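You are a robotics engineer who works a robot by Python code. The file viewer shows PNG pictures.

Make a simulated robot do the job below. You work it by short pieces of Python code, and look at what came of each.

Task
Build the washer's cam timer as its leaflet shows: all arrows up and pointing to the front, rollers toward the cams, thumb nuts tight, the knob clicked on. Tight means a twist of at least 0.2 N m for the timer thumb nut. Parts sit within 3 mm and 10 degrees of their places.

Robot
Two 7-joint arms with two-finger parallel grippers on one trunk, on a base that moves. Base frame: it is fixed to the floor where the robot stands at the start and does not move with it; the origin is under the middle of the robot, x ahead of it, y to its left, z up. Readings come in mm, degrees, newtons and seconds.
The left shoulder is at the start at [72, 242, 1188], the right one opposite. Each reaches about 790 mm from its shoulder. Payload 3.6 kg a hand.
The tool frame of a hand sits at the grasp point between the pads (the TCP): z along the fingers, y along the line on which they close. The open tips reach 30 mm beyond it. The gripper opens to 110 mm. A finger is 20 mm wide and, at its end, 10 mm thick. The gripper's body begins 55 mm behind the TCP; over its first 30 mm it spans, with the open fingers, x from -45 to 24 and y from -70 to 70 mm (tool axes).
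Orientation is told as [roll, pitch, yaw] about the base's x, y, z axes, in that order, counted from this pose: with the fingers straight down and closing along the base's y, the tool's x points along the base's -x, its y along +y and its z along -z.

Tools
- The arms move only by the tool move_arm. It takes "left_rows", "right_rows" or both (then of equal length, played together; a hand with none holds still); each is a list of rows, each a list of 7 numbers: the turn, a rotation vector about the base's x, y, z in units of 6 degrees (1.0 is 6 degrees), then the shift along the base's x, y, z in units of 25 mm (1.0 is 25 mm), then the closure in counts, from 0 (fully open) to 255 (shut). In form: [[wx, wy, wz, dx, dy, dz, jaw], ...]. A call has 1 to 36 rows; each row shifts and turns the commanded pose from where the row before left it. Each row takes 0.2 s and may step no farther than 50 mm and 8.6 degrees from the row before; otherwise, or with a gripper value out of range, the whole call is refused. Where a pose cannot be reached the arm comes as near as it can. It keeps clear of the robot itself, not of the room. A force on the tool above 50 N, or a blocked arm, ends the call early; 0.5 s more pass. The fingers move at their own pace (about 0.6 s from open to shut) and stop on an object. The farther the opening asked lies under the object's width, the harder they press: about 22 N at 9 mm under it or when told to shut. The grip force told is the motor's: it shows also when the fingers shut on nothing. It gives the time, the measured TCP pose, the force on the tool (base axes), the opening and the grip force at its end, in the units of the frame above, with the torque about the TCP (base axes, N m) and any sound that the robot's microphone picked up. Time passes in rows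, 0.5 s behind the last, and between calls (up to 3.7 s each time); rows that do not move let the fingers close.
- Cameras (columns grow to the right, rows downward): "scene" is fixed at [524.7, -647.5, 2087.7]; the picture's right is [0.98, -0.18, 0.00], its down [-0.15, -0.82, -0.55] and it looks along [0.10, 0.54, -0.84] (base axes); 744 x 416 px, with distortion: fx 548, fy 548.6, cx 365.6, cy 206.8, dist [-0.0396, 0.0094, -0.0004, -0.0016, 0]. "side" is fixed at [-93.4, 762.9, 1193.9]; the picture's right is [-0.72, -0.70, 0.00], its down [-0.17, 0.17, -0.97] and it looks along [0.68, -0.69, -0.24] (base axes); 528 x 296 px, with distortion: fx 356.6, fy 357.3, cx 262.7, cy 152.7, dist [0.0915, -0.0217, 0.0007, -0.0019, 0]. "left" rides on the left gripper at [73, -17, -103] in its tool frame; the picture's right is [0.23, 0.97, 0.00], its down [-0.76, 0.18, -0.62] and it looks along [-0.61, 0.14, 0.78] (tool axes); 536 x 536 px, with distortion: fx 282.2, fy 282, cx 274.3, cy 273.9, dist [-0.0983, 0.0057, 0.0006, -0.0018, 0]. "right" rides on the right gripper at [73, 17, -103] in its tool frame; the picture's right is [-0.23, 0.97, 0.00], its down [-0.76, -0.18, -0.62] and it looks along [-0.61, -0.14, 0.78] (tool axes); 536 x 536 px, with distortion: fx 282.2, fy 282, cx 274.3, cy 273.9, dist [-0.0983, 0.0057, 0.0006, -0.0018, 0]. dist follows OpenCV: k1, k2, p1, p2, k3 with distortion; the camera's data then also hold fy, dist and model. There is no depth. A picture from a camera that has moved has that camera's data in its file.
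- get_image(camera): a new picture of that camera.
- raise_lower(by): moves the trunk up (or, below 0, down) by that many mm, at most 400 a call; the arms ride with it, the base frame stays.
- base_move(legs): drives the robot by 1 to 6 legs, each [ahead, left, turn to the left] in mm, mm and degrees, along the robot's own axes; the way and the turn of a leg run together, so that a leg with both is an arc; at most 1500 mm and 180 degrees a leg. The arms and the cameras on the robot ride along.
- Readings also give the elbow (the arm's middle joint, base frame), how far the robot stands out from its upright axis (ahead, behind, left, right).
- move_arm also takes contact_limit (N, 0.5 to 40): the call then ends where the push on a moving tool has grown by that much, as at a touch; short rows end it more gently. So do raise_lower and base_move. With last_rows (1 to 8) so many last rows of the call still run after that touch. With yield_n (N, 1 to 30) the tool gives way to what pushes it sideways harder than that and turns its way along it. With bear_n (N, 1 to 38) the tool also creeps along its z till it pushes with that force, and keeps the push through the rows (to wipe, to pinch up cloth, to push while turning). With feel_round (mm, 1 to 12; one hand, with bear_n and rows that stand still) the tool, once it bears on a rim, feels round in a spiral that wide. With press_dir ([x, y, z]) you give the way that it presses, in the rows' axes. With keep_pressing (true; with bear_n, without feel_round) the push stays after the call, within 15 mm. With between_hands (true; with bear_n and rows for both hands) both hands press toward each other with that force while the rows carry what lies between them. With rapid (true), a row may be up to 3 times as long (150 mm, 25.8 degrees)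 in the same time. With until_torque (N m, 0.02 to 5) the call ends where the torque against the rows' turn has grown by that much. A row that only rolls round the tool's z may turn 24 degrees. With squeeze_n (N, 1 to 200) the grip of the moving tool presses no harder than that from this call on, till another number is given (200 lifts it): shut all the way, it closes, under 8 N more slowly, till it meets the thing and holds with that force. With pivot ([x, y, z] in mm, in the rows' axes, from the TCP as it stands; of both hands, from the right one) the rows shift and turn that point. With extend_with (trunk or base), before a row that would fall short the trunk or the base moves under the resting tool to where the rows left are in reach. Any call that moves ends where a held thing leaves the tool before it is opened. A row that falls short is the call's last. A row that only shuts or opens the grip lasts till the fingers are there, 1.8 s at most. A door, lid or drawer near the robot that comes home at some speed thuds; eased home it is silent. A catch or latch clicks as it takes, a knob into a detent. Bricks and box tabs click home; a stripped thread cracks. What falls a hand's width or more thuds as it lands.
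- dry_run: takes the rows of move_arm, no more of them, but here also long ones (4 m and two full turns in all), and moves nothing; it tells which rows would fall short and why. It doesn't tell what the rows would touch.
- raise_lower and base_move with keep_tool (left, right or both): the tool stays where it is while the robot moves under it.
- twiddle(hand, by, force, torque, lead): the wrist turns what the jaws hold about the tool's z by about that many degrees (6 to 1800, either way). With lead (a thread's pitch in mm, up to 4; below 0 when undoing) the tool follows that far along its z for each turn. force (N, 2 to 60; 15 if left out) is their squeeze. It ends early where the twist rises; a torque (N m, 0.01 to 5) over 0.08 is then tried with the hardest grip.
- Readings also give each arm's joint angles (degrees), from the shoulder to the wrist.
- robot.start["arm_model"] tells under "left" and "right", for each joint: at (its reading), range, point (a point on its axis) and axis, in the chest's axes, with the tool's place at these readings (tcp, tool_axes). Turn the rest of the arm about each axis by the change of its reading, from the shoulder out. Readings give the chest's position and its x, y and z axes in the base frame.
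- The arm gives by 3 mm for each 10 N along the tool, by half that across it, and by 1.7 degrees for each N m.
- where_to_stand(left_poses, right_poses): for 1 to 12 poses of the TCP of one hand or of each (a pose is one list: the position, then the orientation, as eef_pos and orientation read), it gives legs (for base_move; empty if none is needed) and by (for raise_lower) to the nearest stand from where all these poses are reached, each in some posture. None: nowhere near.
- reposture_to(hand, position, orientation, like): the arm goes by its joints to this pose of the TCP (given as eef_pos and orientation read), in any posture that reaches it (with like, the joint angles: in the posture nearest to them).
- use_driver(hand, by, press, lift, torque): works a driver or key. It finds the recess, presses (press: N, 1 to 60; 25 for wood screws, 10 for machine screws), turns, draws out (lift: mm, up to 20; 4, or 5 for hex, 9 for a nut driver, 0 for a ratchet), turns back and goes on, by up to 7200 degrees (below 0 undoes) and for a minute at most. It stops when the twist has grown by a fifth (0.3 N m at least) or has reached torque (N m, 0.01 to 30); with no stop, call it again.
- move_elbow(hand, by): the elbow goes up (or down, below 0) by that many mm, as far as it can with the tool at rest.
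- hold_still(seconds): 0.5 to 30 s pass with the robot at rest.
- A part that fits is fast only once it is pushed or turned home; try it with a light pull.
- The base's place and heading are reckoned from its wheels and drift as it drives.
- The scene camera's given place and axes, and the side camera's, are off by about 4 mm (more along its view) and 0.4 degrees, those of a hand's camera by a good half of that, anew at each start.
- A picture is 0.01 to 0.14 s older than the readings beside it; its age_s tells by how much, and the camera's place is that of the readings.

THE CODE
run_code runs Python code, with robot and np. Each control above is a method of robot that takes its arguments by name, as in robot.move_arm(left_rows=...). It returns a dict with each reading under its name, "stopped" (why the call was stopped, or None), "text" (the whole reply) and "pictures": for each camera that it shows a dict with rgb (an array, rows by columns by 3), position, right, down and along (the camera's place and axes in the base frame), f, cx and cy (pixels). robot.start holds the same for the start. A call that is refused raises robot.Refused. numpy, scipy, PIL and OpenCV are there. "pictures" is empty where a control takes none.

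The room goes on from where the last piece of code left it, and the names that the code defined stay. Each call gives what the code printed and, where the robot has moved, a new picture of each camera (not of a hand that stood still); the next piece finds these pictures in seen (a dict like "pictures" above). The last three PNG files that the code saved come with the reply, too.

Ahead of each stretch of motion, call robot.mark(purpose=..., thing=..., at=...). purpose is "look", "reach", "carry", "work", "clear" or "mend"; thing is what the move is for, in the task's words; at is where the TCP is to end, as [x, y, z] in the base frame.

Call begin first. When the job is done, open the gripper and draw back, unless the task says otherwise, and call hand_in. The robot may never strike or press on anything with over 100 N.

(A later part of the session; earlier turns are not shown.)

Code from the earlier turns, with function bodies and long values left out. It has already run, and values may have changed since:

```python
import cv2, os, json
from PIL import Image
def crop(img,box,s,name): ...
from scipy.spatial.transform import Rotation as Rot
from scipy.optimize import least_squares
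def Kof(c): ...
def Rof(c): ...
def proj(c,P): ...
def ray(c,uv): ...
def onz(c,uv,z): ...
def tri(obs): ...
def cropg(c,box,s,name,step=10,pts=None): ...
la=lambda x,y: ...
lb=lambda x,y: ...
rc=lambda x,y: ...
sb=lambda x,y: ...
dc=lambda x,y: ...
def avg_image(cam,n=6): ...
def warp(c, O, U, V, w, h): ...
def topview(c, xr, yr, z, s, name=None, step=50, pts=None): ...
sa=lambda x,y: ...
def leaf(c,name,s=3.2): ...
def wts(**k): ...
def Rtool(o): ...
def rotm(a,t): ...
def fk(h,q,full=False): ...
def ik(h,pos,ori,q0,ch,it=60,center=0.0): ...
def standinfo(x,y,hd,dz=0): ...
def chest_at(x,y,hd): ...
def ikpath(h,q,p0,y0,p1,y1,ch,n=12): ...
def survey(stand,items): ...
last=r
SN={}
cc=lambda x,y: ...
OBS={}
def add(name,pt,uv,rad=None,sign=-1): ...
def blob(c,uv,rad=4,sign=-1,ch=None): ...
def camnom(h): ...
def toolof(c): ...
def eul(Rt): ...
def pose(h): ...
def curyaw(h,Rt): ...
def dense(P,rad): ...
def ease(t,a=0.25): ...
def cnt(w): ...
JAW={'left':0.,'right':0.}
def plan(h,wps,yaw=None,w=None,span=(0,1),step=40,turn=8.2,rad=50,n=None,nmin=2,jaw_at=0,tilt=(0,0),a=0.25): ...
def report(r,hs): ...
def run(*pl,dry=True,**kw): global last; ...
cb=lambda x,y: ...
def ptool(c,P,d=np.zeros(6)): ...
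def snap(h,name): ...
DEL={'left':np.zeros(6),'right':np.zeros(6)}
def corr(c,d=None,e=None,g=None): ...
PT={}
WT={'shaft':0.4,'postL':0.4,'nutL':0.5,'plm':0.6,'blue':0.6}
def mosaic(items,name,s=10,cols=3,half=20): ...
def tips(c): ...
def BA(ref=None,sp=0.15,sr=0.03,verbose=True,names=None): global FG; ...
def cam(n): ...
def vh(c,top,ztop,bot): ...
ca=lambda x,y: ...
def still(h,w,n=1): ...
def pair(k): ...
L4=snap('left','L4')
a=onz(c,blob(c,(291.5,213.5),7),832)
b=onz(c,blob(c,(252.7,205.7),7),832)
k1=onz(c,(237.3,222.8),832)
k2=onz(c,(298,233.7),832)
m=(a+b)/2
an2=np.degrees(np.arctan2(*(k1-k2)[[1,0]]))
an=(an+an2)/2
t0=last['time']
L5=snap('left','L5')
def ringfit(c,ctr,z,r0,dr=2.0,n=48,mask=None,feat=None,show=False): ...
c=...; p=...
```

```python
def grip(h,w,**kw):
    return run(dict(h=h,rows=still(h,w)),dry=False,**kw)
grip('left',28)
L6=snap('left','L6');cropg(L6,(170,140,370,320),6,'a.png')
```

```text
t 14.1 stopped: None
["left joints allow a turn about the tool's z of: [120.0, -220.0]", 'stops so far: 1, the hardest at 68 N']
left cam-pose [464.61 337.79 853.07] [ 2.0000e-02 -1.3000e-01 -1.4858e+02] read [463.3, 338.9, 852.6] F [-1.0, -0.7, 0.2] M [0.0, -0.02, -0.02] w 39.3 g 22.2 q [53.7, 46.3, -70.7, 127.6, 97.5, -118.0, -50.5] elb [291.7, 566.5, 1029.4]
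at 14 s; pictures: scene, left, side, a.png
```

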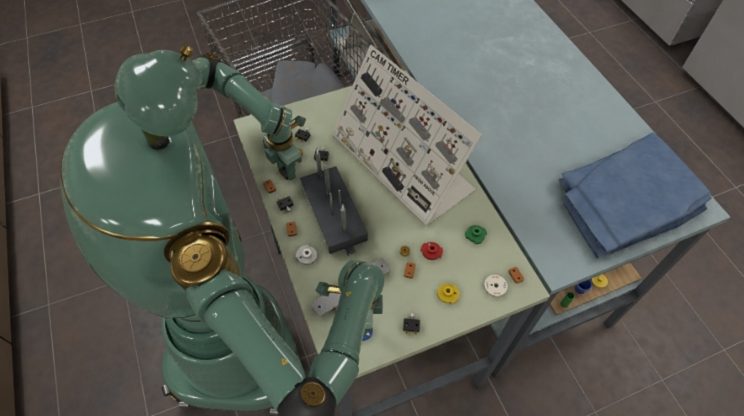

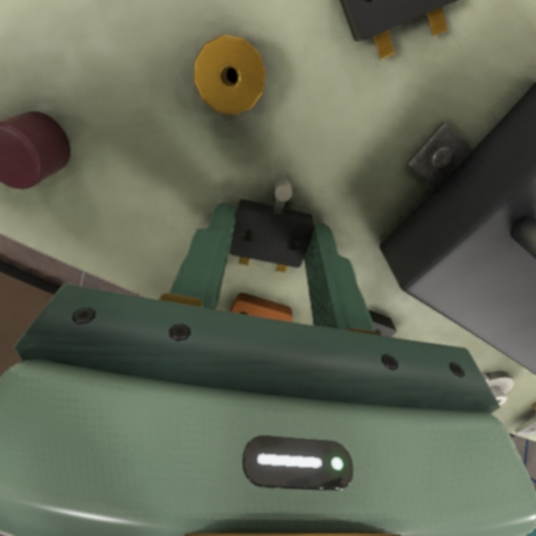

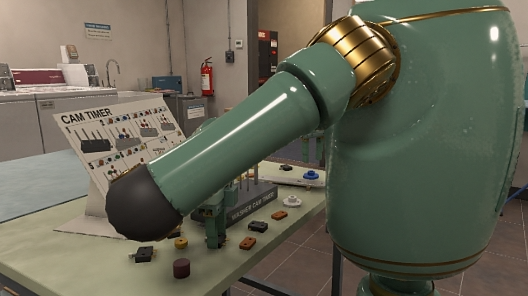

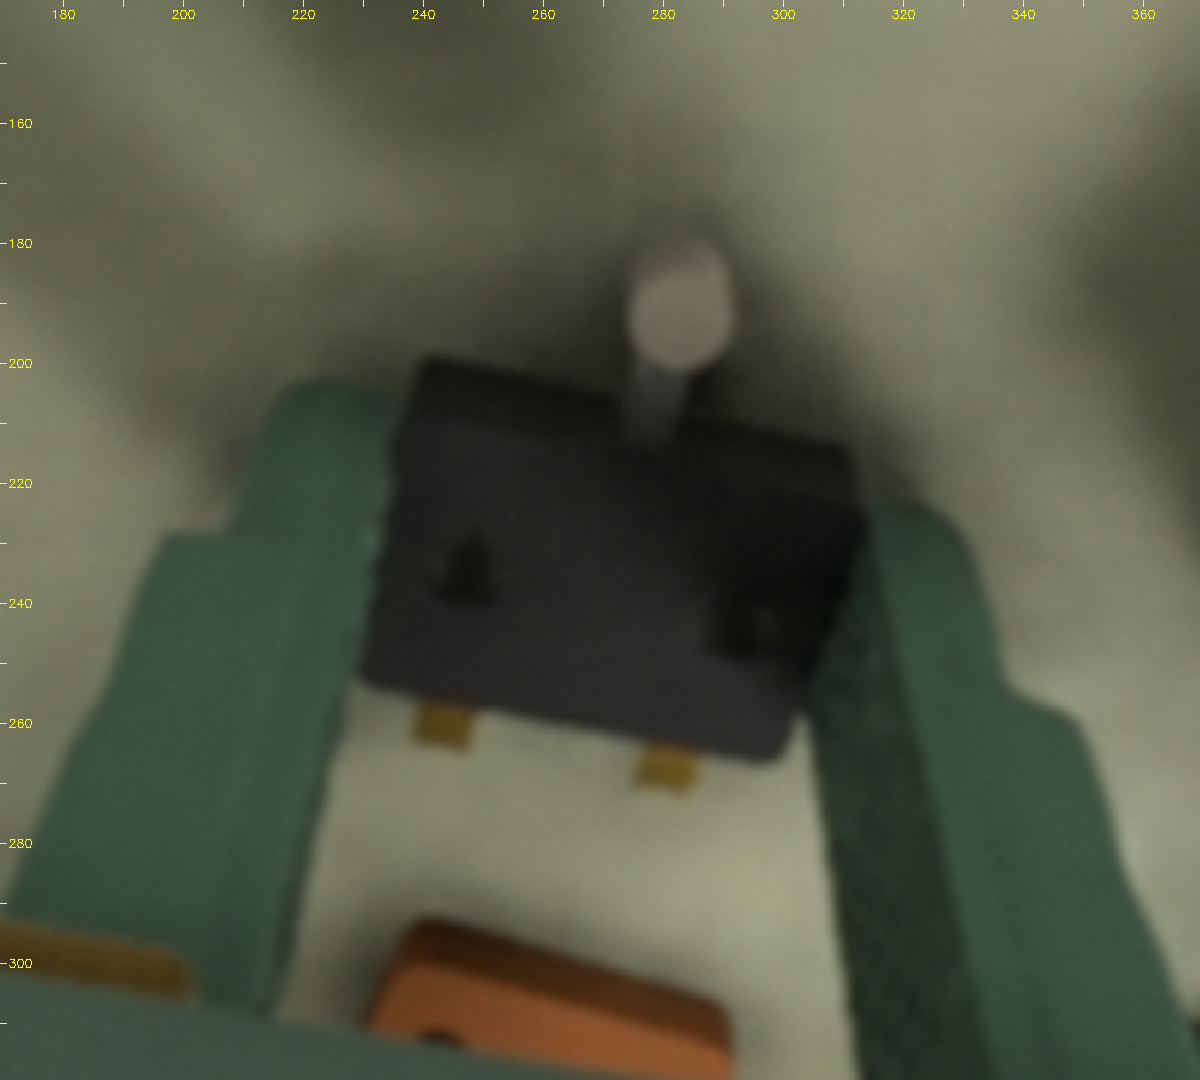

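```python
def toolcam(h):
    p,M=camnom(h);d=DEL[h];c=dict(SN['L1' if h=='left' else 'R1']);M2=M@Rot.from_rotvec(np.radians(d[3:])).as_matrix().T
    c['position']=p+d[:3];c['right'],c['down'],c['along']=M2;return c
def incam(n):
    c=toolcam(SN[n]['h']);c['rgb']=SN[n]['rgb'];return c
c=incam('L6');zt=853.07-832
print(onz(c,blob(c,(247.5,235),7),zt),onz(c,blob(c,(292.5,244.5),6),zt),onz(c,(228.5,252.7),zt),onz(c,(299,267),zt))
ROD=(PT['rodF']+PT['rodB'])/2
robot.mark(purpose='carry',thing='first switch',at=[ROD[0],ROD[1],921])
p=plan('left',[[464,338,960],[485,215,1040],[ROD[0],ROD[1],1040],[ROD[0],ROD[1],1028]],yaw=-78.2,rad=90,span=(0.15,0.85),step=36)
print(p['n'],p['P'].round(0).tolist())
run(p)
L7=snap('left','L7');cropg(L7,(170,60,400,320),5,'a.png')
```

```text
[ -1.49460787 -11.99806876  21.07      ] [-1.02719263 12.41677881 21.07      ] [-14.17516126 -20.03784797  21.07      ] [-14.8066484   19.35932041  21.07      ]
15 [[465.0, 338.0, 853.0], [465.0, 338.0, 857.0], [465.0, 338.0, 870.0], [464.0, 338.0, 891.0], [465.0, 334.0, 920.0], [467.0, 323.0, 950.0], [470.0, 305.0, 976.0], [474.0, 281.0, 997.0], [480.0, 255.0, 1013.0], [491.0, 228.0, 1027.0], [509.0, 204.0, 1036.0], [533.0, 183.0, 1040.0], [557.0, 167.0, 1039.0], [575.0, 155.0, 1037.0], [584.0, 149.0, 1032.0], [584.0, 149.0, 1028.0]]
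t 17.5 stopped: None
["left joints allow a turn about the tool's z of: [240.0, -180.0]", 'stops so far: 1, the hardest at 68 N']
left cam-pose [ 585.35  150.16 1027.97] [-2.800e-01  4.000e-02 -7.787e+01] read [584.9, 148.9, 1028.3] F [0.0, -0.4, -0.5] M [-0.01, 0.0, 0.02] w 39.3 g 21.7 q [99.8, 6.8, -86.2, 97.4, 130.4, -115.1, 34.9] elb [478.9, 417.0, 1197.6]
at 17 s; pictures: scene, left, side, a.png
```

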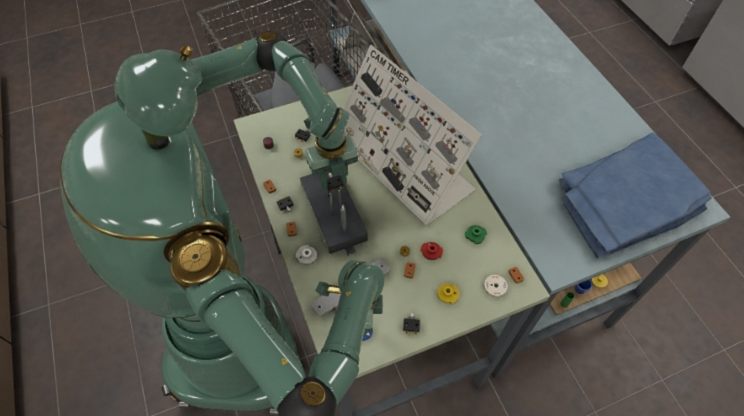

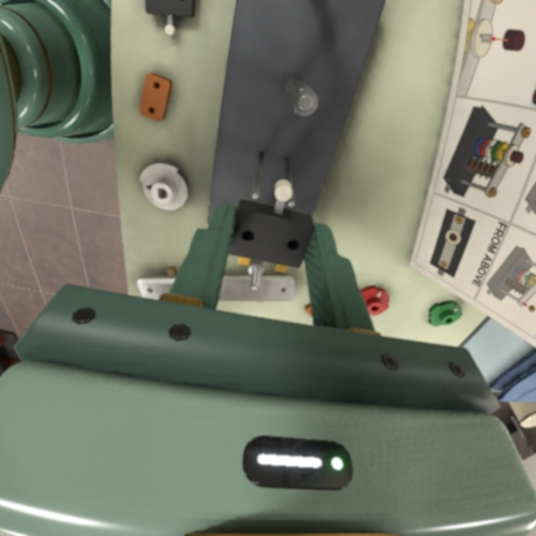

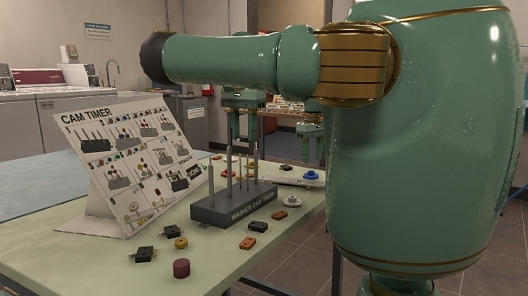

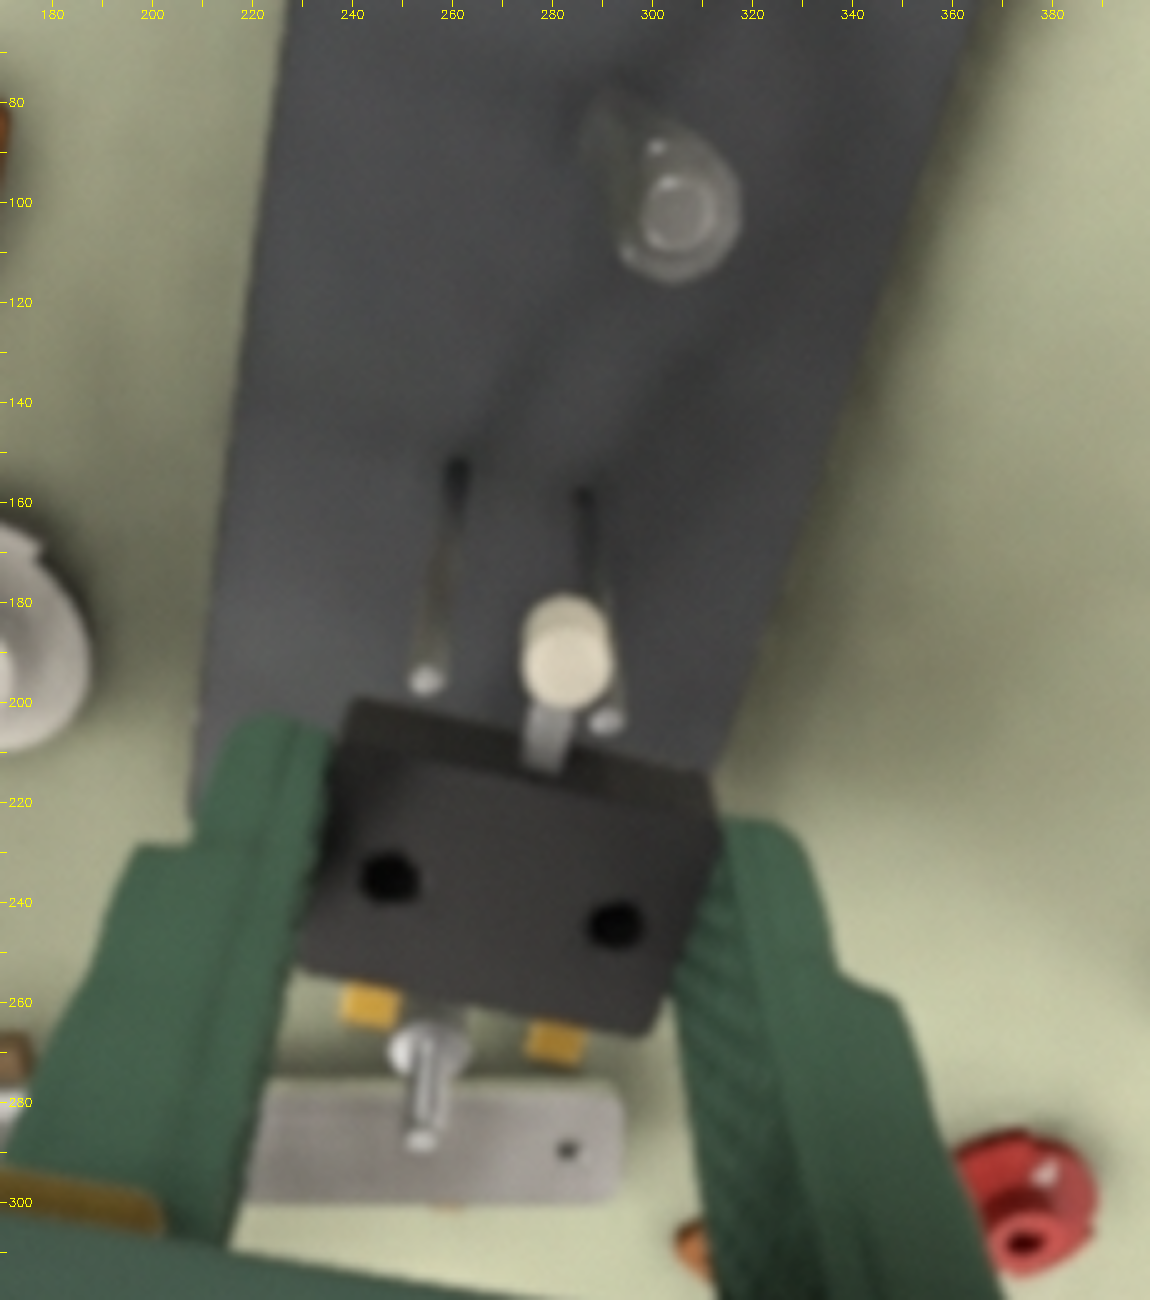

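```python
add('L7','rodF',(254.6,195.6),4,1);add('L7','rodB',(290.8,203.6),4,1)
c=cam('L7')
for k in ('S2a','S2b','plb','pla','W1b','shaft'): print(k,proj(c,PT[k]).round(1))
for k,rad in (('S2a',4),('S2b',4),('plb',4),('pla',3)):
    add('L7',k,proj(c,PT[k])[0],rad)
add('L7','postR',(253.8,287.3),4,1)
add('L7','shaft',(305,102.2));WT[('L7','shaft')]=1
add('R1','postR',(337.5,88.5));WT['postR']=0.4
add('L1','shaft',(99.5,113.8));add('R1','shaft',(462.3,79))
for n in ('L2','L3','L4','L5'):
    s,e,_=ringfit(cam(n),PT['nutL'],834,13.3,3);OBS[(n,'nutL')]=proj(cam(n),[s[0],s[1],834])[0]
BA(sp=0.6,sr=0.04)
mosaic([(L7,OBS[('L7',k)],OBS[('L7',k)]) for k in ('rodF','rodB','shaft','S2a','plb','postR')],'a.png',half=18)
topview(cam('L7'),(555,590),(192,227),991,20,'b.png',step=5)
leaf(cam('L7'),'c.png')
```

```text
S2a [[149.2 110.8]]
S2b [[154.3  85.7]]
plb [[281.4 291. ]]
pla [[148.5 290.3]]
W1b [[179.6  -3.2]]
shaft [[300.4 104.9]]
left [ 0.89  1.28 -1.41 -0.03  0.06 -0.08] +- [0.35 0.22 0.52 0.06 0.06 0.06]
right [ 0.39 -0.02  1.89 -0.07 -0.02  0.25] +- [0.35 0.25 0.55 0.07 0.07 0.06]
drift [[-1.44  2.78  0.5  -0.03 -0.03  0.26]] finger [ 9.38  1.   29.99] 0.24
L0 E [-0.23 -0.04  0.46 -0.   -0.   -0.01] rms 0.1 []
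L1 E [-0.22  0.18  0.3  -0.    0.01  0.  ] rms 0.18 [('shaft', [0.6, 0.5])]
L2 E [ 0.03 -0.11 -0.6   0.01 -0.01  0.  ] rms 0.14 []
L3 E [-0.23 -0.33 -0.29 -0.    0.   -0.01] rms 0.11 []
L4 E [ 1.39 -0.58 -0.02 -0.   -0.01  0.01] rms 0.1 []
L5 E [-0.05  0.26  0.02  0.    0.    0.  ] rms 0.03 []
L7 E [-1.25 -0.92  0.21 -0.01 -0.01 -0.01] rms 0.23 [('postR', [-0.9, -0.2])]
R0 E [ 0.22  0.05 -0.08 -0.01 -0.01  0.  ] rms 0.12 []
R1 E [ 0.15  1.25  0.74  0.01  0.02 -0.04] rms 0.3 [('postR', [0.1, 1.7])]
R2 E [ 0.28  0.38 -0.79 -0.   -0.01  0.02] rms 0.08 []
rodF [572.61, 147.28, 959.69]; rodB [596.12, 152.26, 959.7]; W4a [582.21, 376.35, 831.8]; W4b [559.45, 383.94, 831.78]; W5a [534.52, 461.3, 831.81]; W5b [515.33, 475.8, 831.81]; W3a [448.04, 373.18, 831.83]; W3b [433.39, 392.24, 831.83]; S3a [416.23, 286.14, 827.89]; S3b [407.39, 308.46, 827.9]; W1a [438.51, 226.39, 831.82]; W1b [461.22, 234.08, 831.83]; nutL [504.87, 399.1, 833.57]; S1a [515.6, -213.01, 827.85]; S1b [539.44, -211.22, 827.85]; W2a [705.53, -174.68, 831.81]; W2b [728.62, -181.33, 831.81]; S4a [740.29, -42.42, 827.86]; S4b [749.88, -20.43, 827.86]; plm [567.99, -65.29, 837.48]; plb [675.59, -13.21, 837.65]; blue [599.41, -168.88, 836.61]; shaft [571.48, 210.72, 993.34]; postL [556.65, 278.76, 979.53]; S2a [459.12, 133.51, 827.86]; S2b [458.62, 157.51, 827.87]; pla [504.8, -96.05, 837.05]; tcR [502.62, -285.5, 816.24]; tcL [318.67, 577.51, 816.33]; postR [597.0, 90.01, 978.34]
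at 17 s; pictures: a.png, b.png, c.png
```

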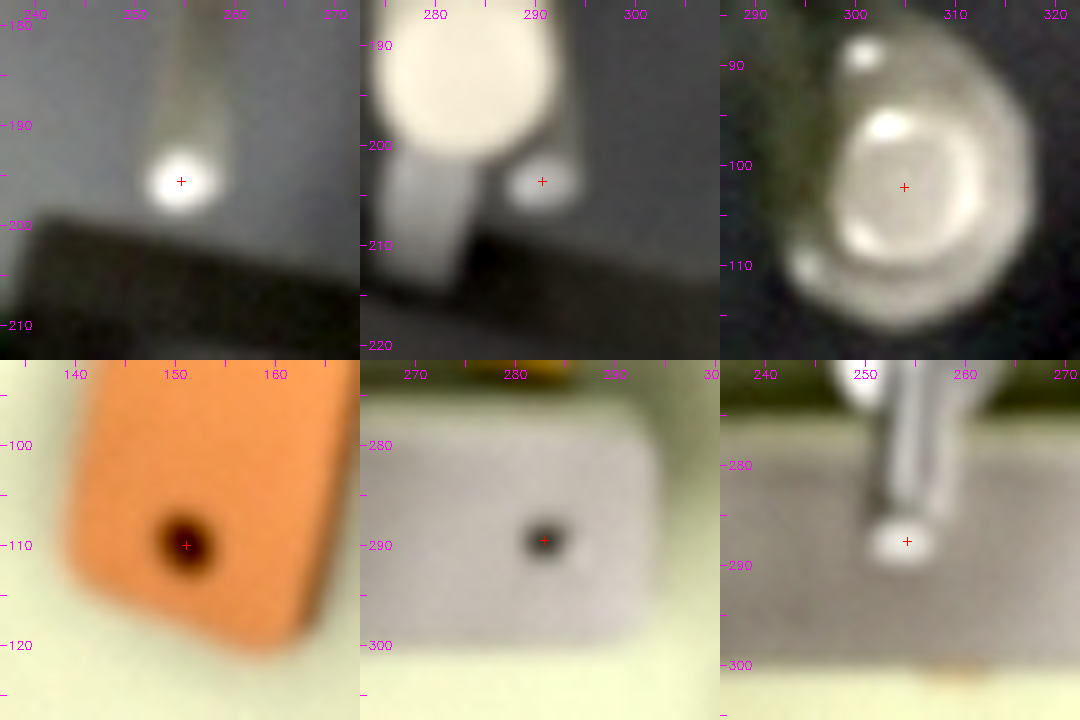

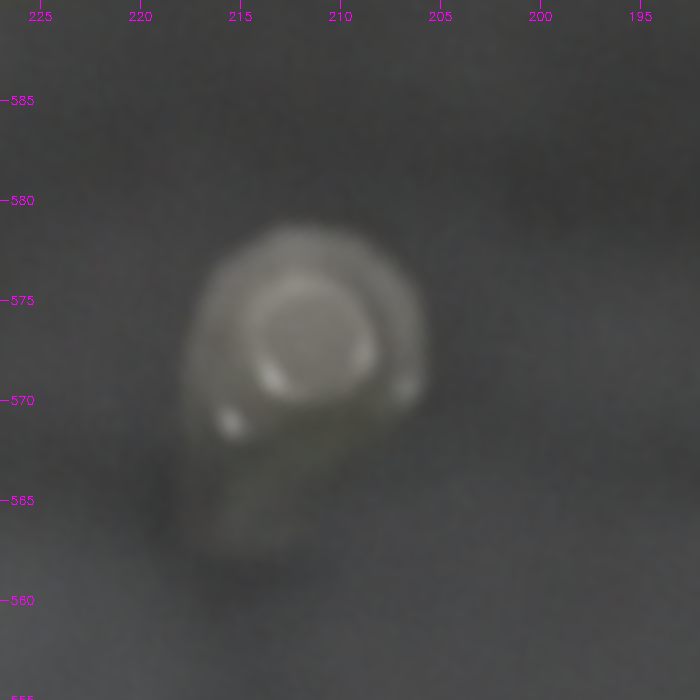

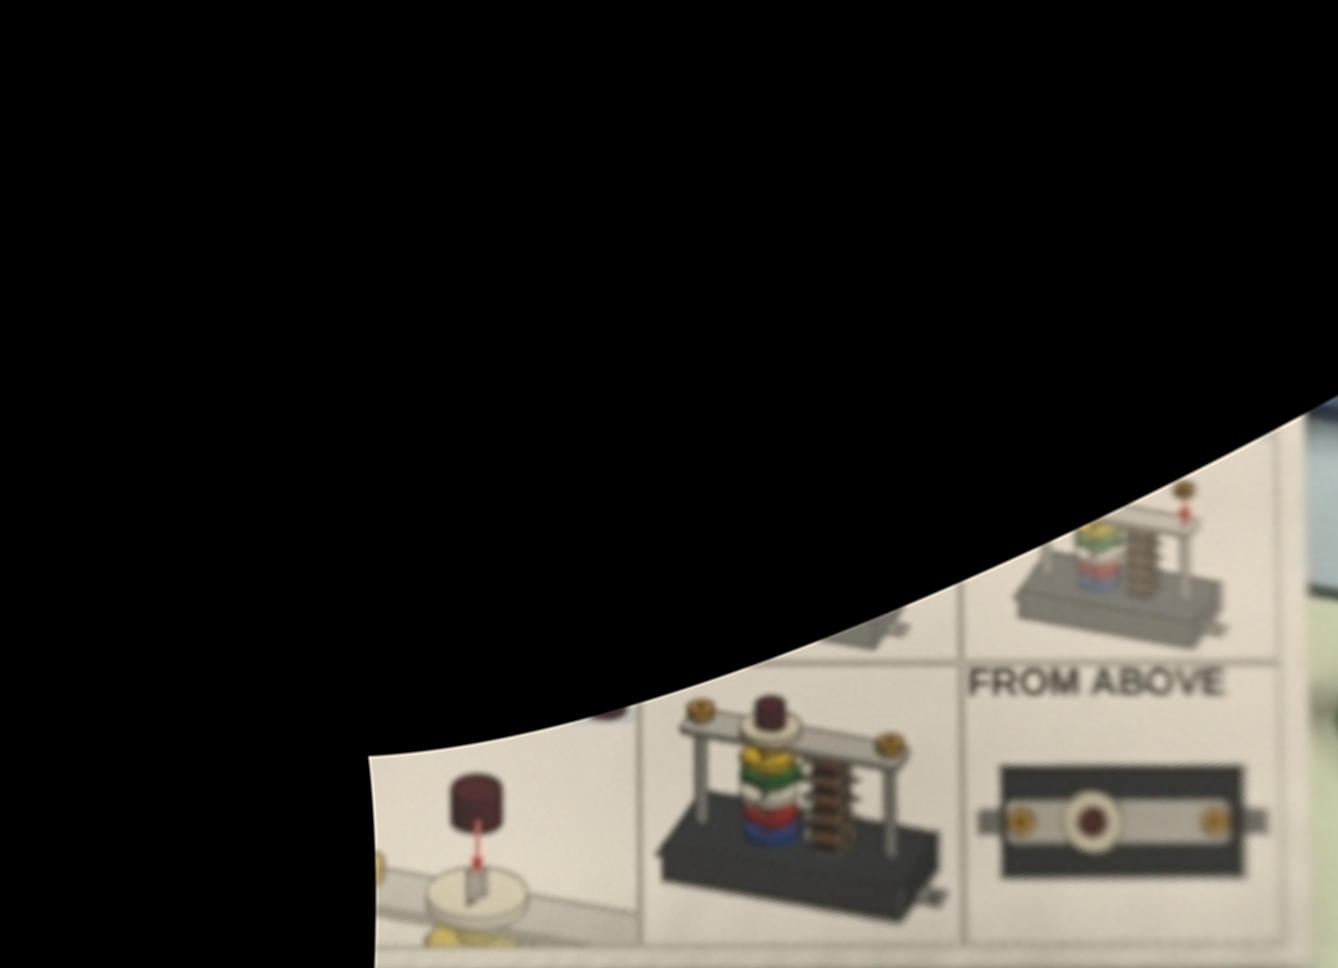

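```python
def camE(n):
    c=SN[n];return corr(c,e=c.get('E'))
def poseE(n):
    c=SN[n];p,Rt=toolof(c);E=c.get('E',np.zeros(6));return p+E[:3],Rot.from_rotvec(np.radians(E[3:])).as_matrix()@Rt
def patch(c,P,r,s=8):
    n=int(2*r*s)+1
    return warp(c,[P[0]+r,P[1]+r,P[2]],[0,-1/s,0],[-1/s,0,0],n,n).astype(np.float32)
def track(ref,n,P,r=5,sr=3.5,s=8):
    P=PT[P] if isinstance(P,str) else np.array(P,float)
    a=patch(camE(ref),P,r,s);b=patch(cam(n),P,r+sr,s)
    m=cv2.matchTemplate(b,a,cv2.TM_CCOEFF_NORMED);j,i=np.unravel_index(m.argmax(),m.shape);pk=m.max()
    def sub(v): return 0.5*(v[0]-v[2])/(v[0]-2*v[1]+v[2])
    di=sub(m[j,i-1:i+2]) if 0<i<m.shape[1]-1 else 0;dj=sub(m[j-1:j+2,i]) if 0<j<m.shape[0]-1 else 0
    d=np.array([-((j+dj)/s-sr),-((i+di)/s-sr),0])
    return proj(cam(n),P+d)[0],d[:2],pk
def pnp(n,keys=None,sp=0.8,sr=0.03,spz=0.6):
    c=SN[n];ks=[p for (m,p) in OBS if m==n and p in PT and (keys is None or p in keys)]
    X=np.array([PT[k] for k in ks]);U=np.array([OBS[(n,k)] for k in ks]);w=np.array([WT.get((n,k),WT.get(k,1)) for k in ks])
    f=lambda e:np.r_[((proj(corr(c,e=e),X)-U)*w[:,None]).ravel()/0.25,e/np.array([sp,sp,spz,sr,sr,sr])]
    e=least_squares(f,np.zeros(6),loss='soft_l1',f_scale=2).x;c['E']=e
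    print(n,'E',e.round(2),{k:r.round(1).tolist() for k,r in zip(ks,proj(corr(c,e=e),X)-U)})
    return e
def holes_in_hand(n,zt,guess=None,rad=8):
    c=incam(n);out=[]
    for y in (-12,12):
        g=proj(c,[guess if guess is not None else 0,y,zt])[0]
        g=blob(c,g,rad+2);out.append(onz(c,blob(c,g,rad),zt))
    return np.array(out)
def rod_delta(n,H,thick):
    p,Rt=poseE(n);W=p+(H+[0,0,thick])@Rt.T
    rods=np.array([PT['rodF'],PT['rodB']])
    if np.linalg.norm(W[0,:2]-rods[0,:2])>np.linalg.norm(W[0,:2]-rods[1,:2]): rods=rods[::-1]
    ang=lambda v:np.degrees(np.arctan2(v[1],v[0]))
    dy=(ang(rods[1]-rods[0])-ang(W[1]-W[0])+180)%360-180
    d=rods.mean(0)-W.mean(0);print('delta',d.round(2),'dyaw',round(dy,2),'hole sep',np.linalg.norm(H[0]-H[1]).round(2),'true TCP',p.round(2))
    return d,dy
def rel(h,wps,dyaw=0,**k):
    p0,Rt=pose(h);return plan(h,[p0+np.array(w,float) for w in wps],yaw=curyaw(h,Rt)+dyaw,**k)
H=holes_in_hand('L7',21.3,-1.3);print(H.round(2))
d,dy=rod_delta('L7',H,12)
p=rel('left',[[d[0],d[1],d[2]+5]],dy,step=9)
run(p)
L8=snap('left','L8');cropg(L8,(170,60,400,320),5,'a.png')
for k,r_ in (('shaft',6.5),('S2a',6),('S2b',6),('plb',6),('postR',3)):
    uv,dd,pk=track('L7','L8',k,r_);print(k,uv.round(1),dd.round(2),round(pk,2))
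```

```text
[[ -1.28 -12.45  21.3 ]
 [ -1.46  12.07  21.3 ]]
delta [  0.33   1.92 -35.18] dyaw 0.27 hole sep 24.53 true TCP [ 584.09  149.24 1028.18]
t 18.9 stopped: None
["left joints allow a turn about the tool's z of: [230.0, -190.0]", 'stops so far: 1, the hardest at 68 N']
left cam-pose [584.39 151.11 999.44] [  0.23   0.42 -77.87] read [584.4, 149.9, 999.3] F [0.1, -0.3, 0.4] M [0.0, 0.01, 0.01] w 39.3 g 22.1 q [96.3, 7.1, -87.6, 97.9, 125.2, -113.4, 34.0] elb [479.0, 420.9, 1179.0]
shaft [307.1 114.3] [-0.75  0.32] 0.95
S2a [135.9 117.1] [-0.97  0.33] 1.0
S2b [140.9  89.8] [-0.95  0.37] 1.0
plb [281.2 305.8] [-0.32  0.11] 0.98
postR [246.8 319.6] [-0.93 -1.02] 0.36
at 19 s; pictures: scene, left, side, a.png
```

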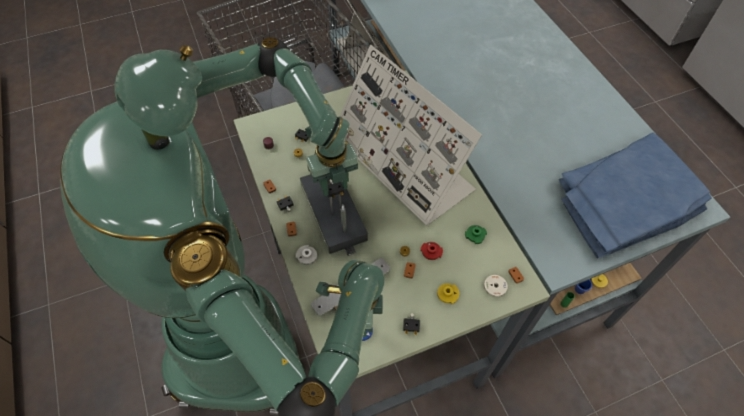

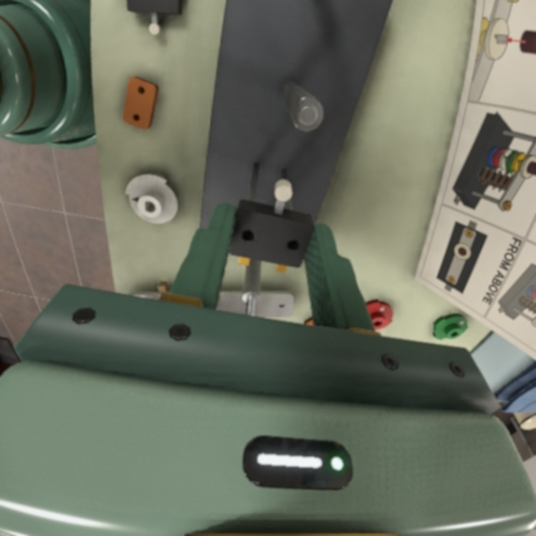

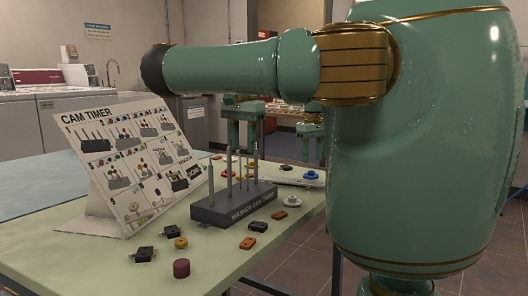

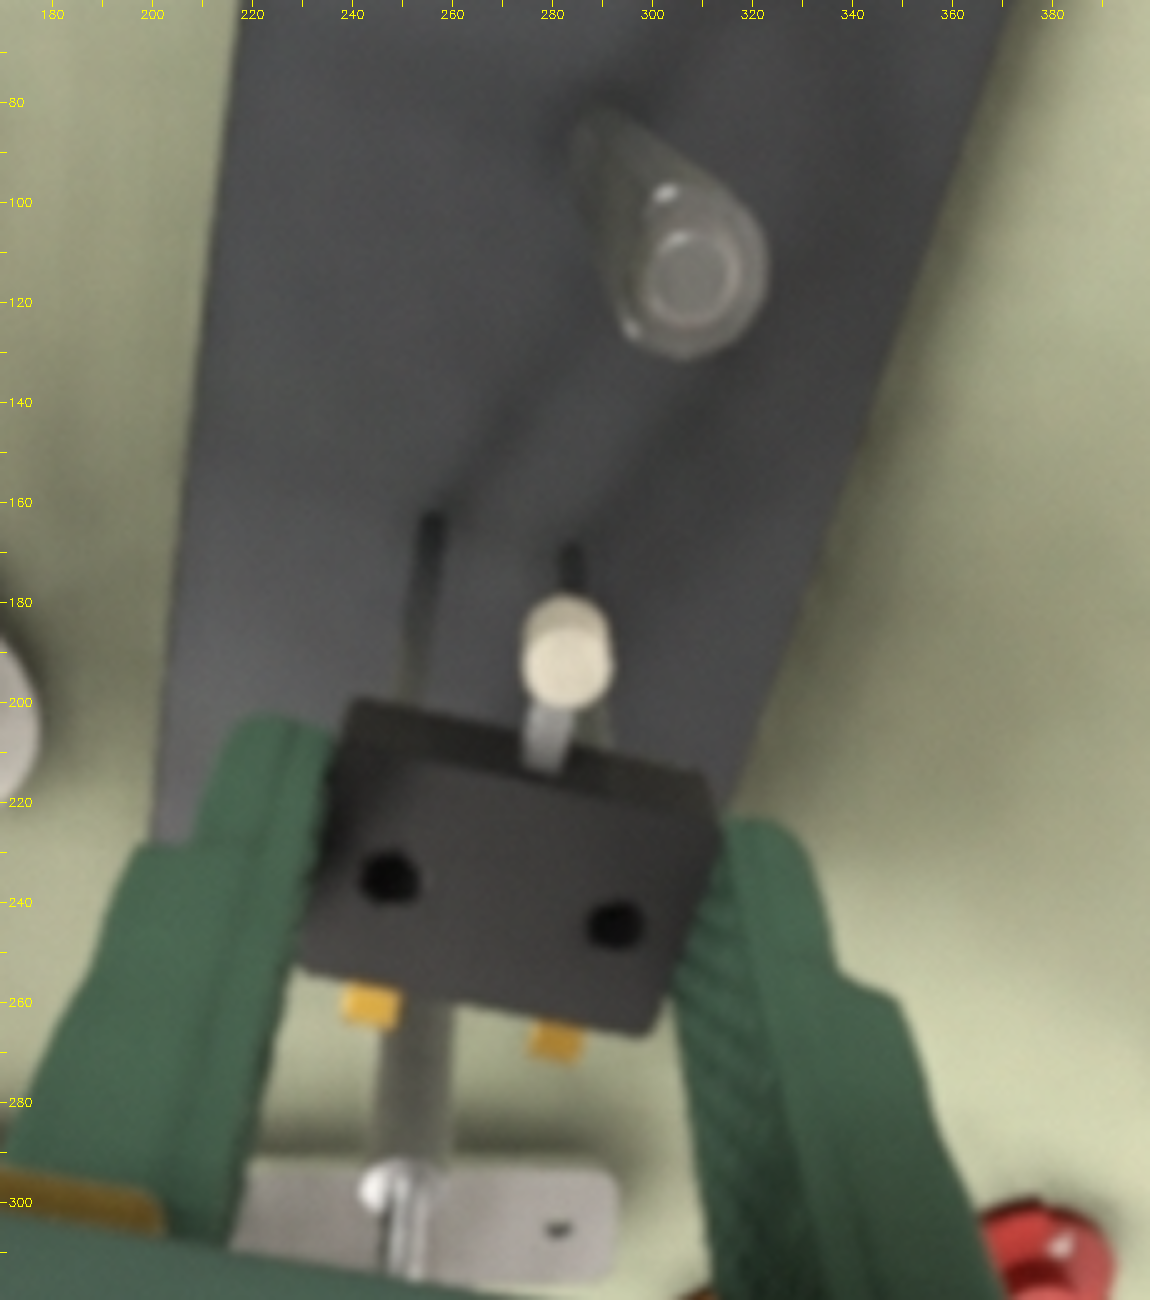

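```python
for k,r_ in (('shaft',6.5),('S2a',6),('S2b',6)):
    OBS[('L8',k)]=track('L7','L8',k,r_)[0]
WT[('L8','shaft')]=1
pnp('L8')
it=[]
for n in ('L7','L8'):
    c=incam(n);hs=[]
    for y in (-12.3,12.1):
        s,e,E=ringfit(c,[-1.3,y],21.3,2.9,1.5);hs.append(s);it.append((SN[n],E.mean(0),E))
    print(n,np.round(hs,2),np.linalg.norm(hs[0][:2]-hs[1][:2]))
for n,k in (('L2','W3'),('L3','W4'),('L2','W4'),('R2','S1'),('L8','S2'),('L4','S3')):
    hs=[ringfit(camE(n),PT[k+a],PT[k+a][2],2.9,1.5)[0] for a in 'ab'];print(n,k,np.round(hs,2).tolist(),np.linalg.norm(hs[0][:2]-hs[1][:2]).round(2))
mosaic(it,'a.png',s=14,cols=2,half=14)
c=incam('L8');im=warp(c,[35,-30,21.3],[0,1/16,0],[-1/16,0,0],960,960);im=(np.clip(im/120.,0,1)**0.8*255).astype(np.uint8)
for x in (-14,-13,-12,10,11,12):pass
for y in (-20,-12,0,12,20): cv2.line(im,(int((y+30)*16),0),(int((y+30)*16),960),(255,0,0),1)
for x in (-13,0,13): cv2.line(im,(0,int((35-x)*16)),(960,int((35-x)*16)),(255,0,0),1)
Image.fromarray(im).save('b.png')
```

```text
L8 E [ 0.81 -0.35 -0.23 -0.01 -0.01  0.01] {'shaft': [-0.0, -0.0], 'S2a': [0.1, 0.1], 'S2b': [0.0, 0.1]}
L7 [[ -1.5  -11.99   2.99]
 [ -1.65  12.05   2.88]] 24.038594024976405
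L8 [[ -1.48 -11.99   2.97]
 [ -1.62  11.99   2.95]] 23.981124494009777
L2 W3 [[447.81, 373.04, 2.77], [433.29, 392.26, 2.81]] 24.09
L3 W4 [[582.44, 376.24, 2.83], [559.5, 383.85, 2.9]] 24.18
L2 W4 [[582.36, 376.27, 2.83], [559.45, 383.88, 2.91]] 24.14
R2 S1 [[515.57, -213.1, 2.84], [539.47, -211.31, 2.83]] 23.97
L8 S2 [[459.08, 133.61, 2.65], [458.6, 157.39, 2.64]] 23.78
L4 S3 [[416.4, 286.24, 2.41], [407.46, 308.43, 2.5]] 23.92
at 19 s; pictures: a.png, b.png
```

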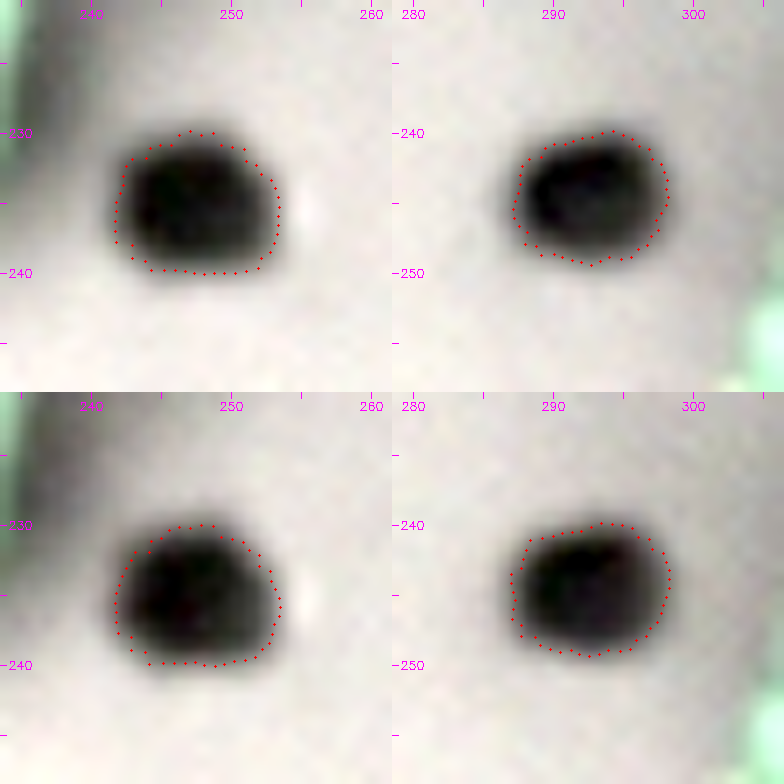

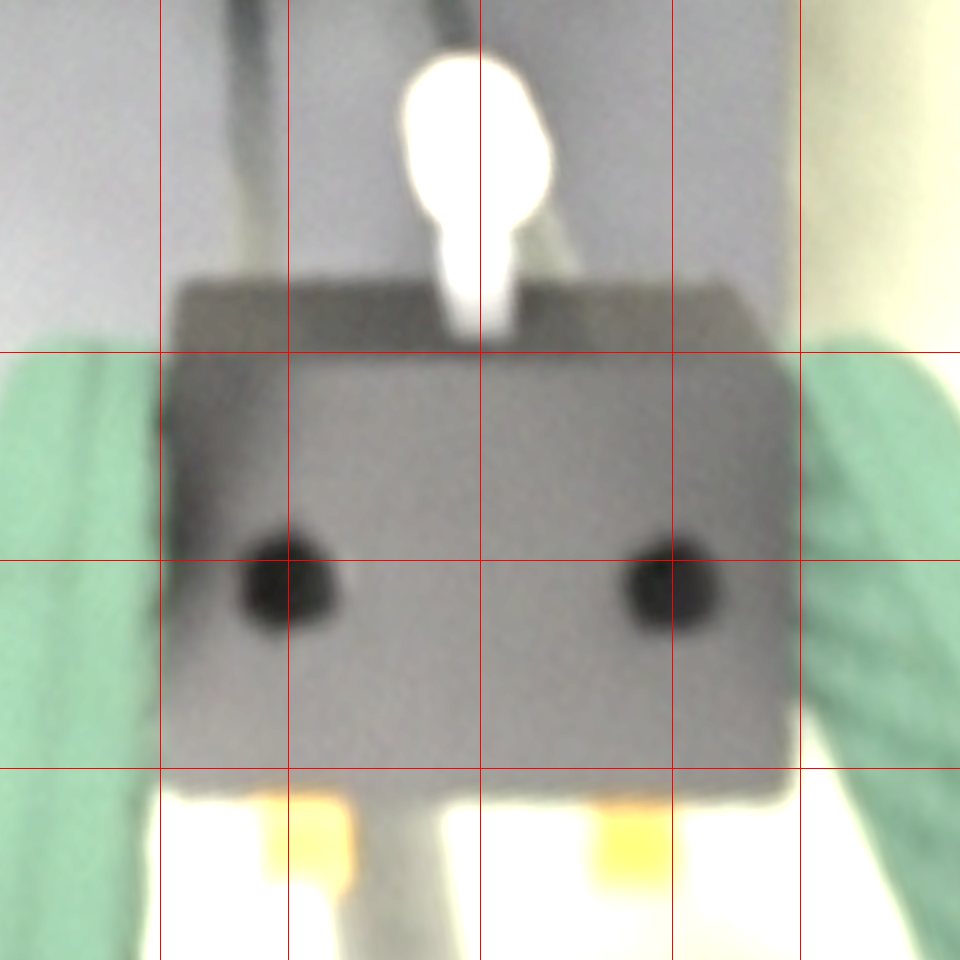

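```python
def holes_in_hand(n,zt,gx=0,r0=2.9):
    c=incam(n);out=[]
    for y in (-12,12):
        g=blob(c,proj(c,[gx,y,zt])[0],9);g=onz(c,g,zt)
        s,e,E=ringfit(c,g,zt,r0,1.5);out.append([s[0],s[1],zt])
    return np.array(out)
def lin(h,steps,dyaw=0,level=True,w=None):
    """explicit rows: list of xyz steps; turn done in the first row"""
    p0,Rt=pose(h);y0=curyaw(h,Rt)
    Rd=Rtool([0,0,y0+dyaw]) if level else rotm([0,0,1],np.radians(dyaw))@Rt
    rv=np.degrees(Rot.from_matrix(Rd@Rt.T).as_rotvec())/6
    j=JAW[h] if w is None else cnt(w)
    return dict(h=h,rows=[[*(rv if i==0 else np.zeros(3)),*(np.array(s,float)/25),j] for i,s in enumerate(steps)])
H=np.array([[-1.5,-12,21.3],[-1.62,12,21.3]])
d,dy=rod_delta('L8',H,12)
zt=poseE('L8')[0][2]
steps=[[d[0],d[1],-1.5],[0,0,-2],[0,0,-3],[0,0,-3],[0,0,-4]]
rest=zt-13.5-914;n=int(np.ceil(rest/5));steps+=[[0,0,-rest/n]]*n
run(lin('left',steps,dy,level=False),contact_limit=7)
L9=snap('left','L9');cropg(L9,(170,60,400,320),4,'a.png');cropg(robot.get_image(camera='side')['pictures']['side'],(170,110,310,240),7,'b.png')
```

```text
delta [-1.24  0.28 -6.21] dyaw 0.12 hole sep 24.0 true TCP [585.19 150.76 999.21]
t 23.4 stopped: None
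["left joints allow a turn about the tool's z of: [220.0, -150.0]", 'stops so far: 1, the hardest at 68 N']
left cam-pose [583.76 151.02 911.85] [  0.31   0.27 -77.46] read [582.6, 150.6, 912.5] F [1.6, -0.2, 0.6] M [0.0, -0.07, -0.04] w 39.3 g 21.6 q [84.8, 7.2, -90.5, 96.3, 111.0, -108.9, 30.7] elb [467.8, 416.9, 1116.1]
at 23 s; pictures: scene, left, side, a.png, b.png
```

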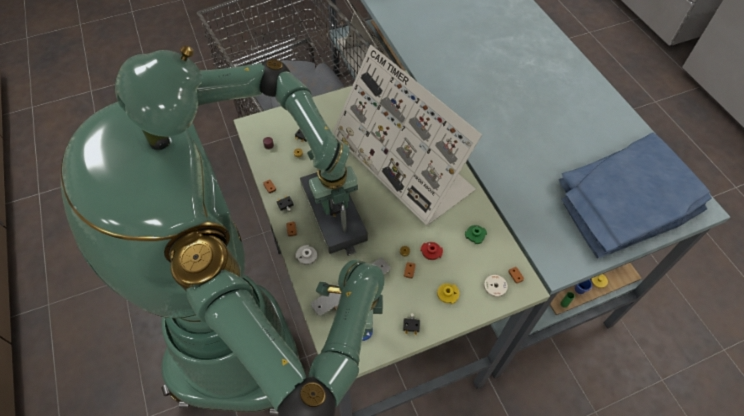

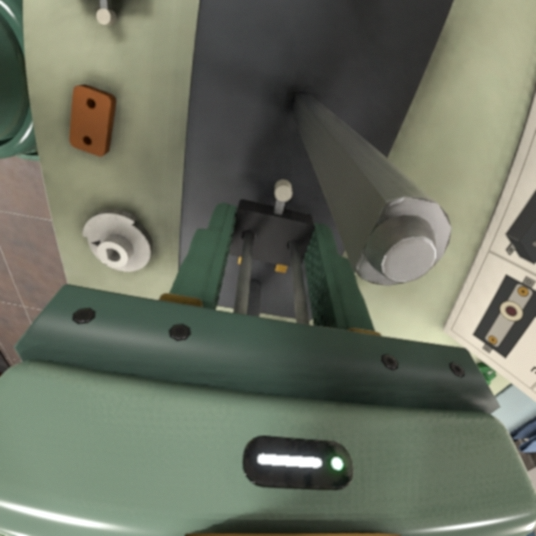

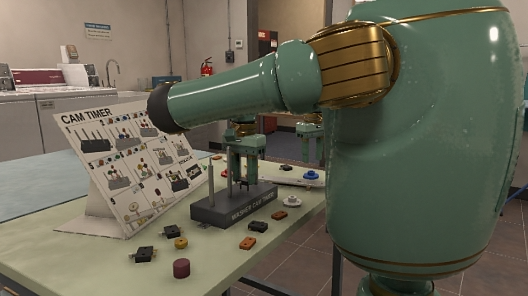

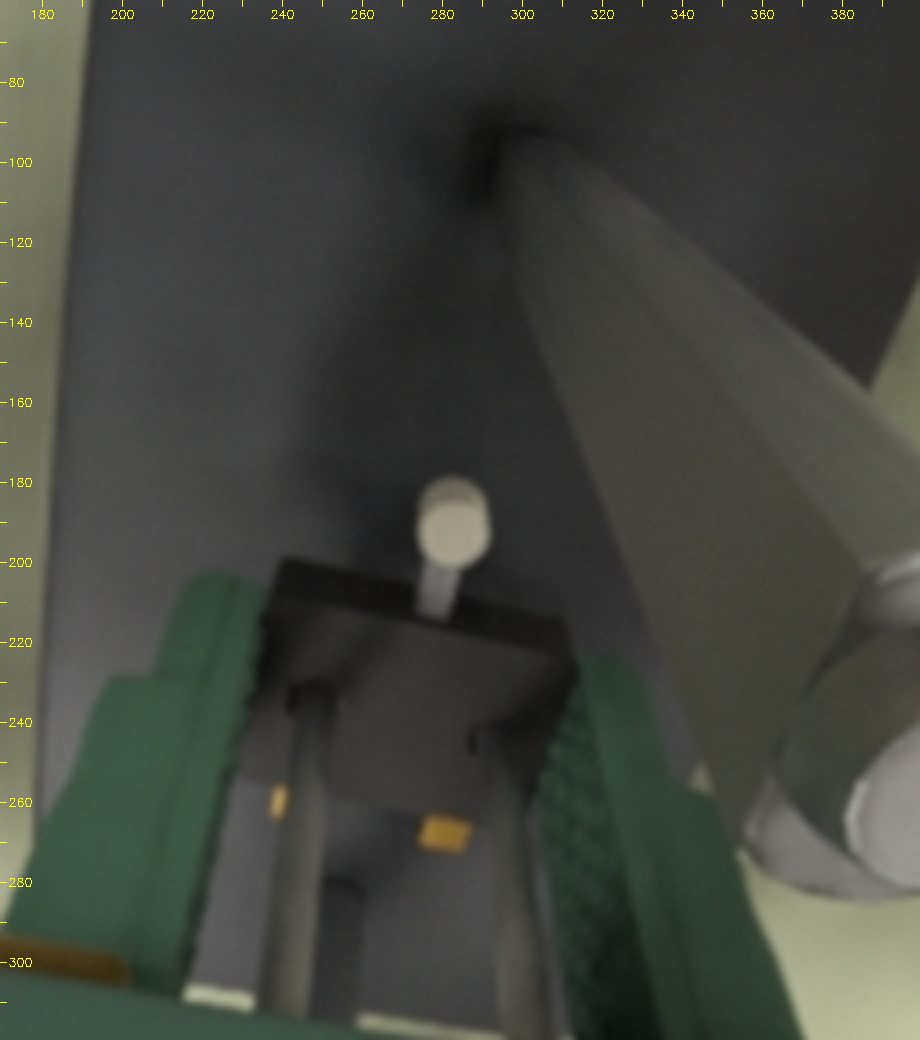

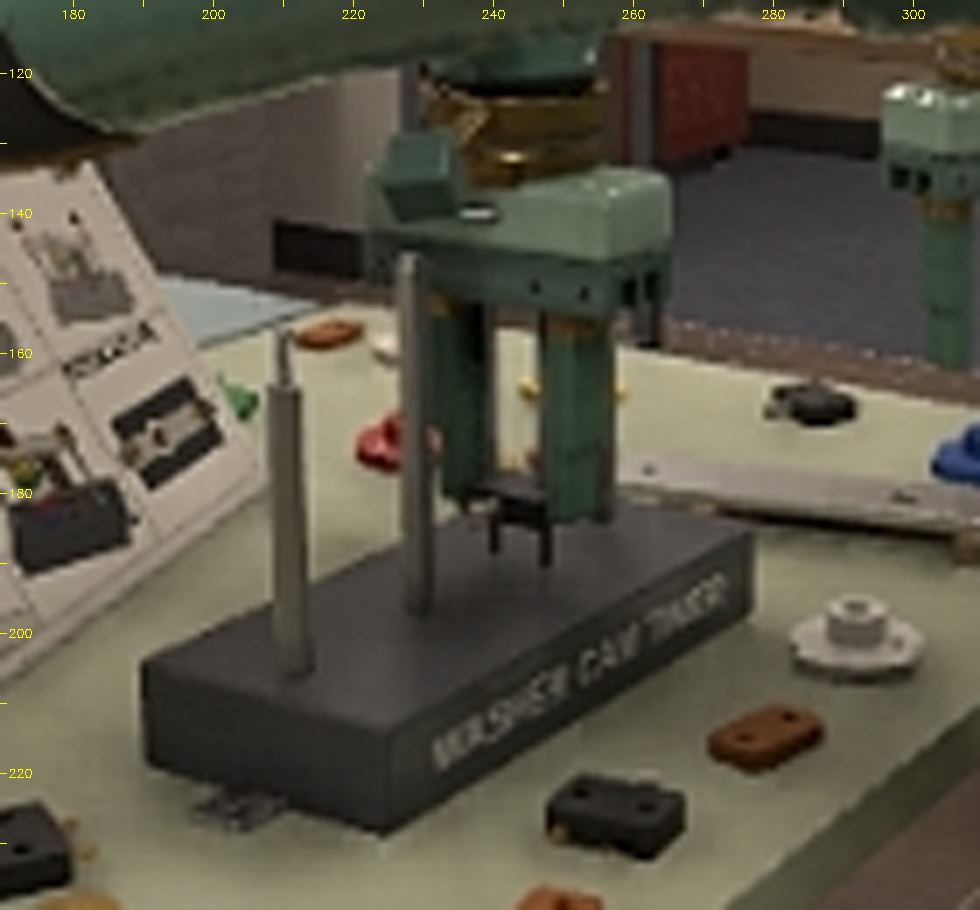

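```python
def release(h,thing,w,ztop):
    p0,Rt=pose(h)
    robot.mark(purpose='clear',thing=thing,at=[p0[0],p0[1],ztop])
    JAW[h]=cnt(w)
    p=plan(h,[[p0[0],p0[1],ztop]],step=30)
    p['rows']=still(h,w)+p['rows']
    return run(p,dry=False)
release('left','first switch',52,1005)
L10=snap('left','L10')
m,an=pair('S3');print(m,an)
robot.mark(purpose='reach',thing='first spacer',at=[m[0],m[1],880])
p=plan('left',[[500,165,1030],[m[0],m[1],990],[m[0],m[1],880]],yaw=an-270,w=58,rad=80,span=(0.2,0.85),step=36)
print(p['n'],np.c_[p['P'],p['Y']].round(0).tolist())
```

```text
t 25.3 stopped: None
["left joints allow a turn about the tool's z of: [230.0, -190.0]", 'stops so far: 1, the hardest at 68 N']
left cam-pose [ 584.34  152.84 1006.86] [-2.200e-01 -2.000e-02 -7.739e+01] read [583.2, 151.2, 1007.0] F [0.3, -0.9, -0.4] M [-0.01, 0.02, 0.01] w 52.7 g 0.1 q [97.8, 7.4, -87.6, 98.0, 127.1, -112.9, 34.2] elb [480.1, 420.0, 1185.6]
[411.81310363 297.29795849 827.89525213] 111.60399701057594
18 [[584.0, 153.0, 1007.0, -77.0], [582.0, 153.0, 1008.0, -77.0], [574.0, 154.0, 1010.0, -77.0], [561.0, 156.0, 1013.0, -77.0], [543.0, 160.0, 1018.0, -78.0], [521.0, 169.0, 1021.0, -82.0], [500.0, 182.0, 1021.0, -90.0], [482.0, 198.0, 1019.0, -98.0], [467.0, 216.0, 1014.0, -106.0], [453.0, 235.0, 1009.0, -114.0], [440.0, 255.0, 1000.0, -122.0], [429.0, 272.0, 987.0, -131.0], [420.0, 285.0, 969.0, -139.0], [414.0, 293.0, 947.0, -147.0], [412.0, 297.0, 923.0, -154.0], [412.0, 297.0, 904.0, -158.0], [412.0, 297.0, 891.0, -158.0], [412.0, 297.0, 883.0, -158.0], [412.0, 297.0, 880.0, -158.0]]
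at 25 s; pictures: scene, left, side
```

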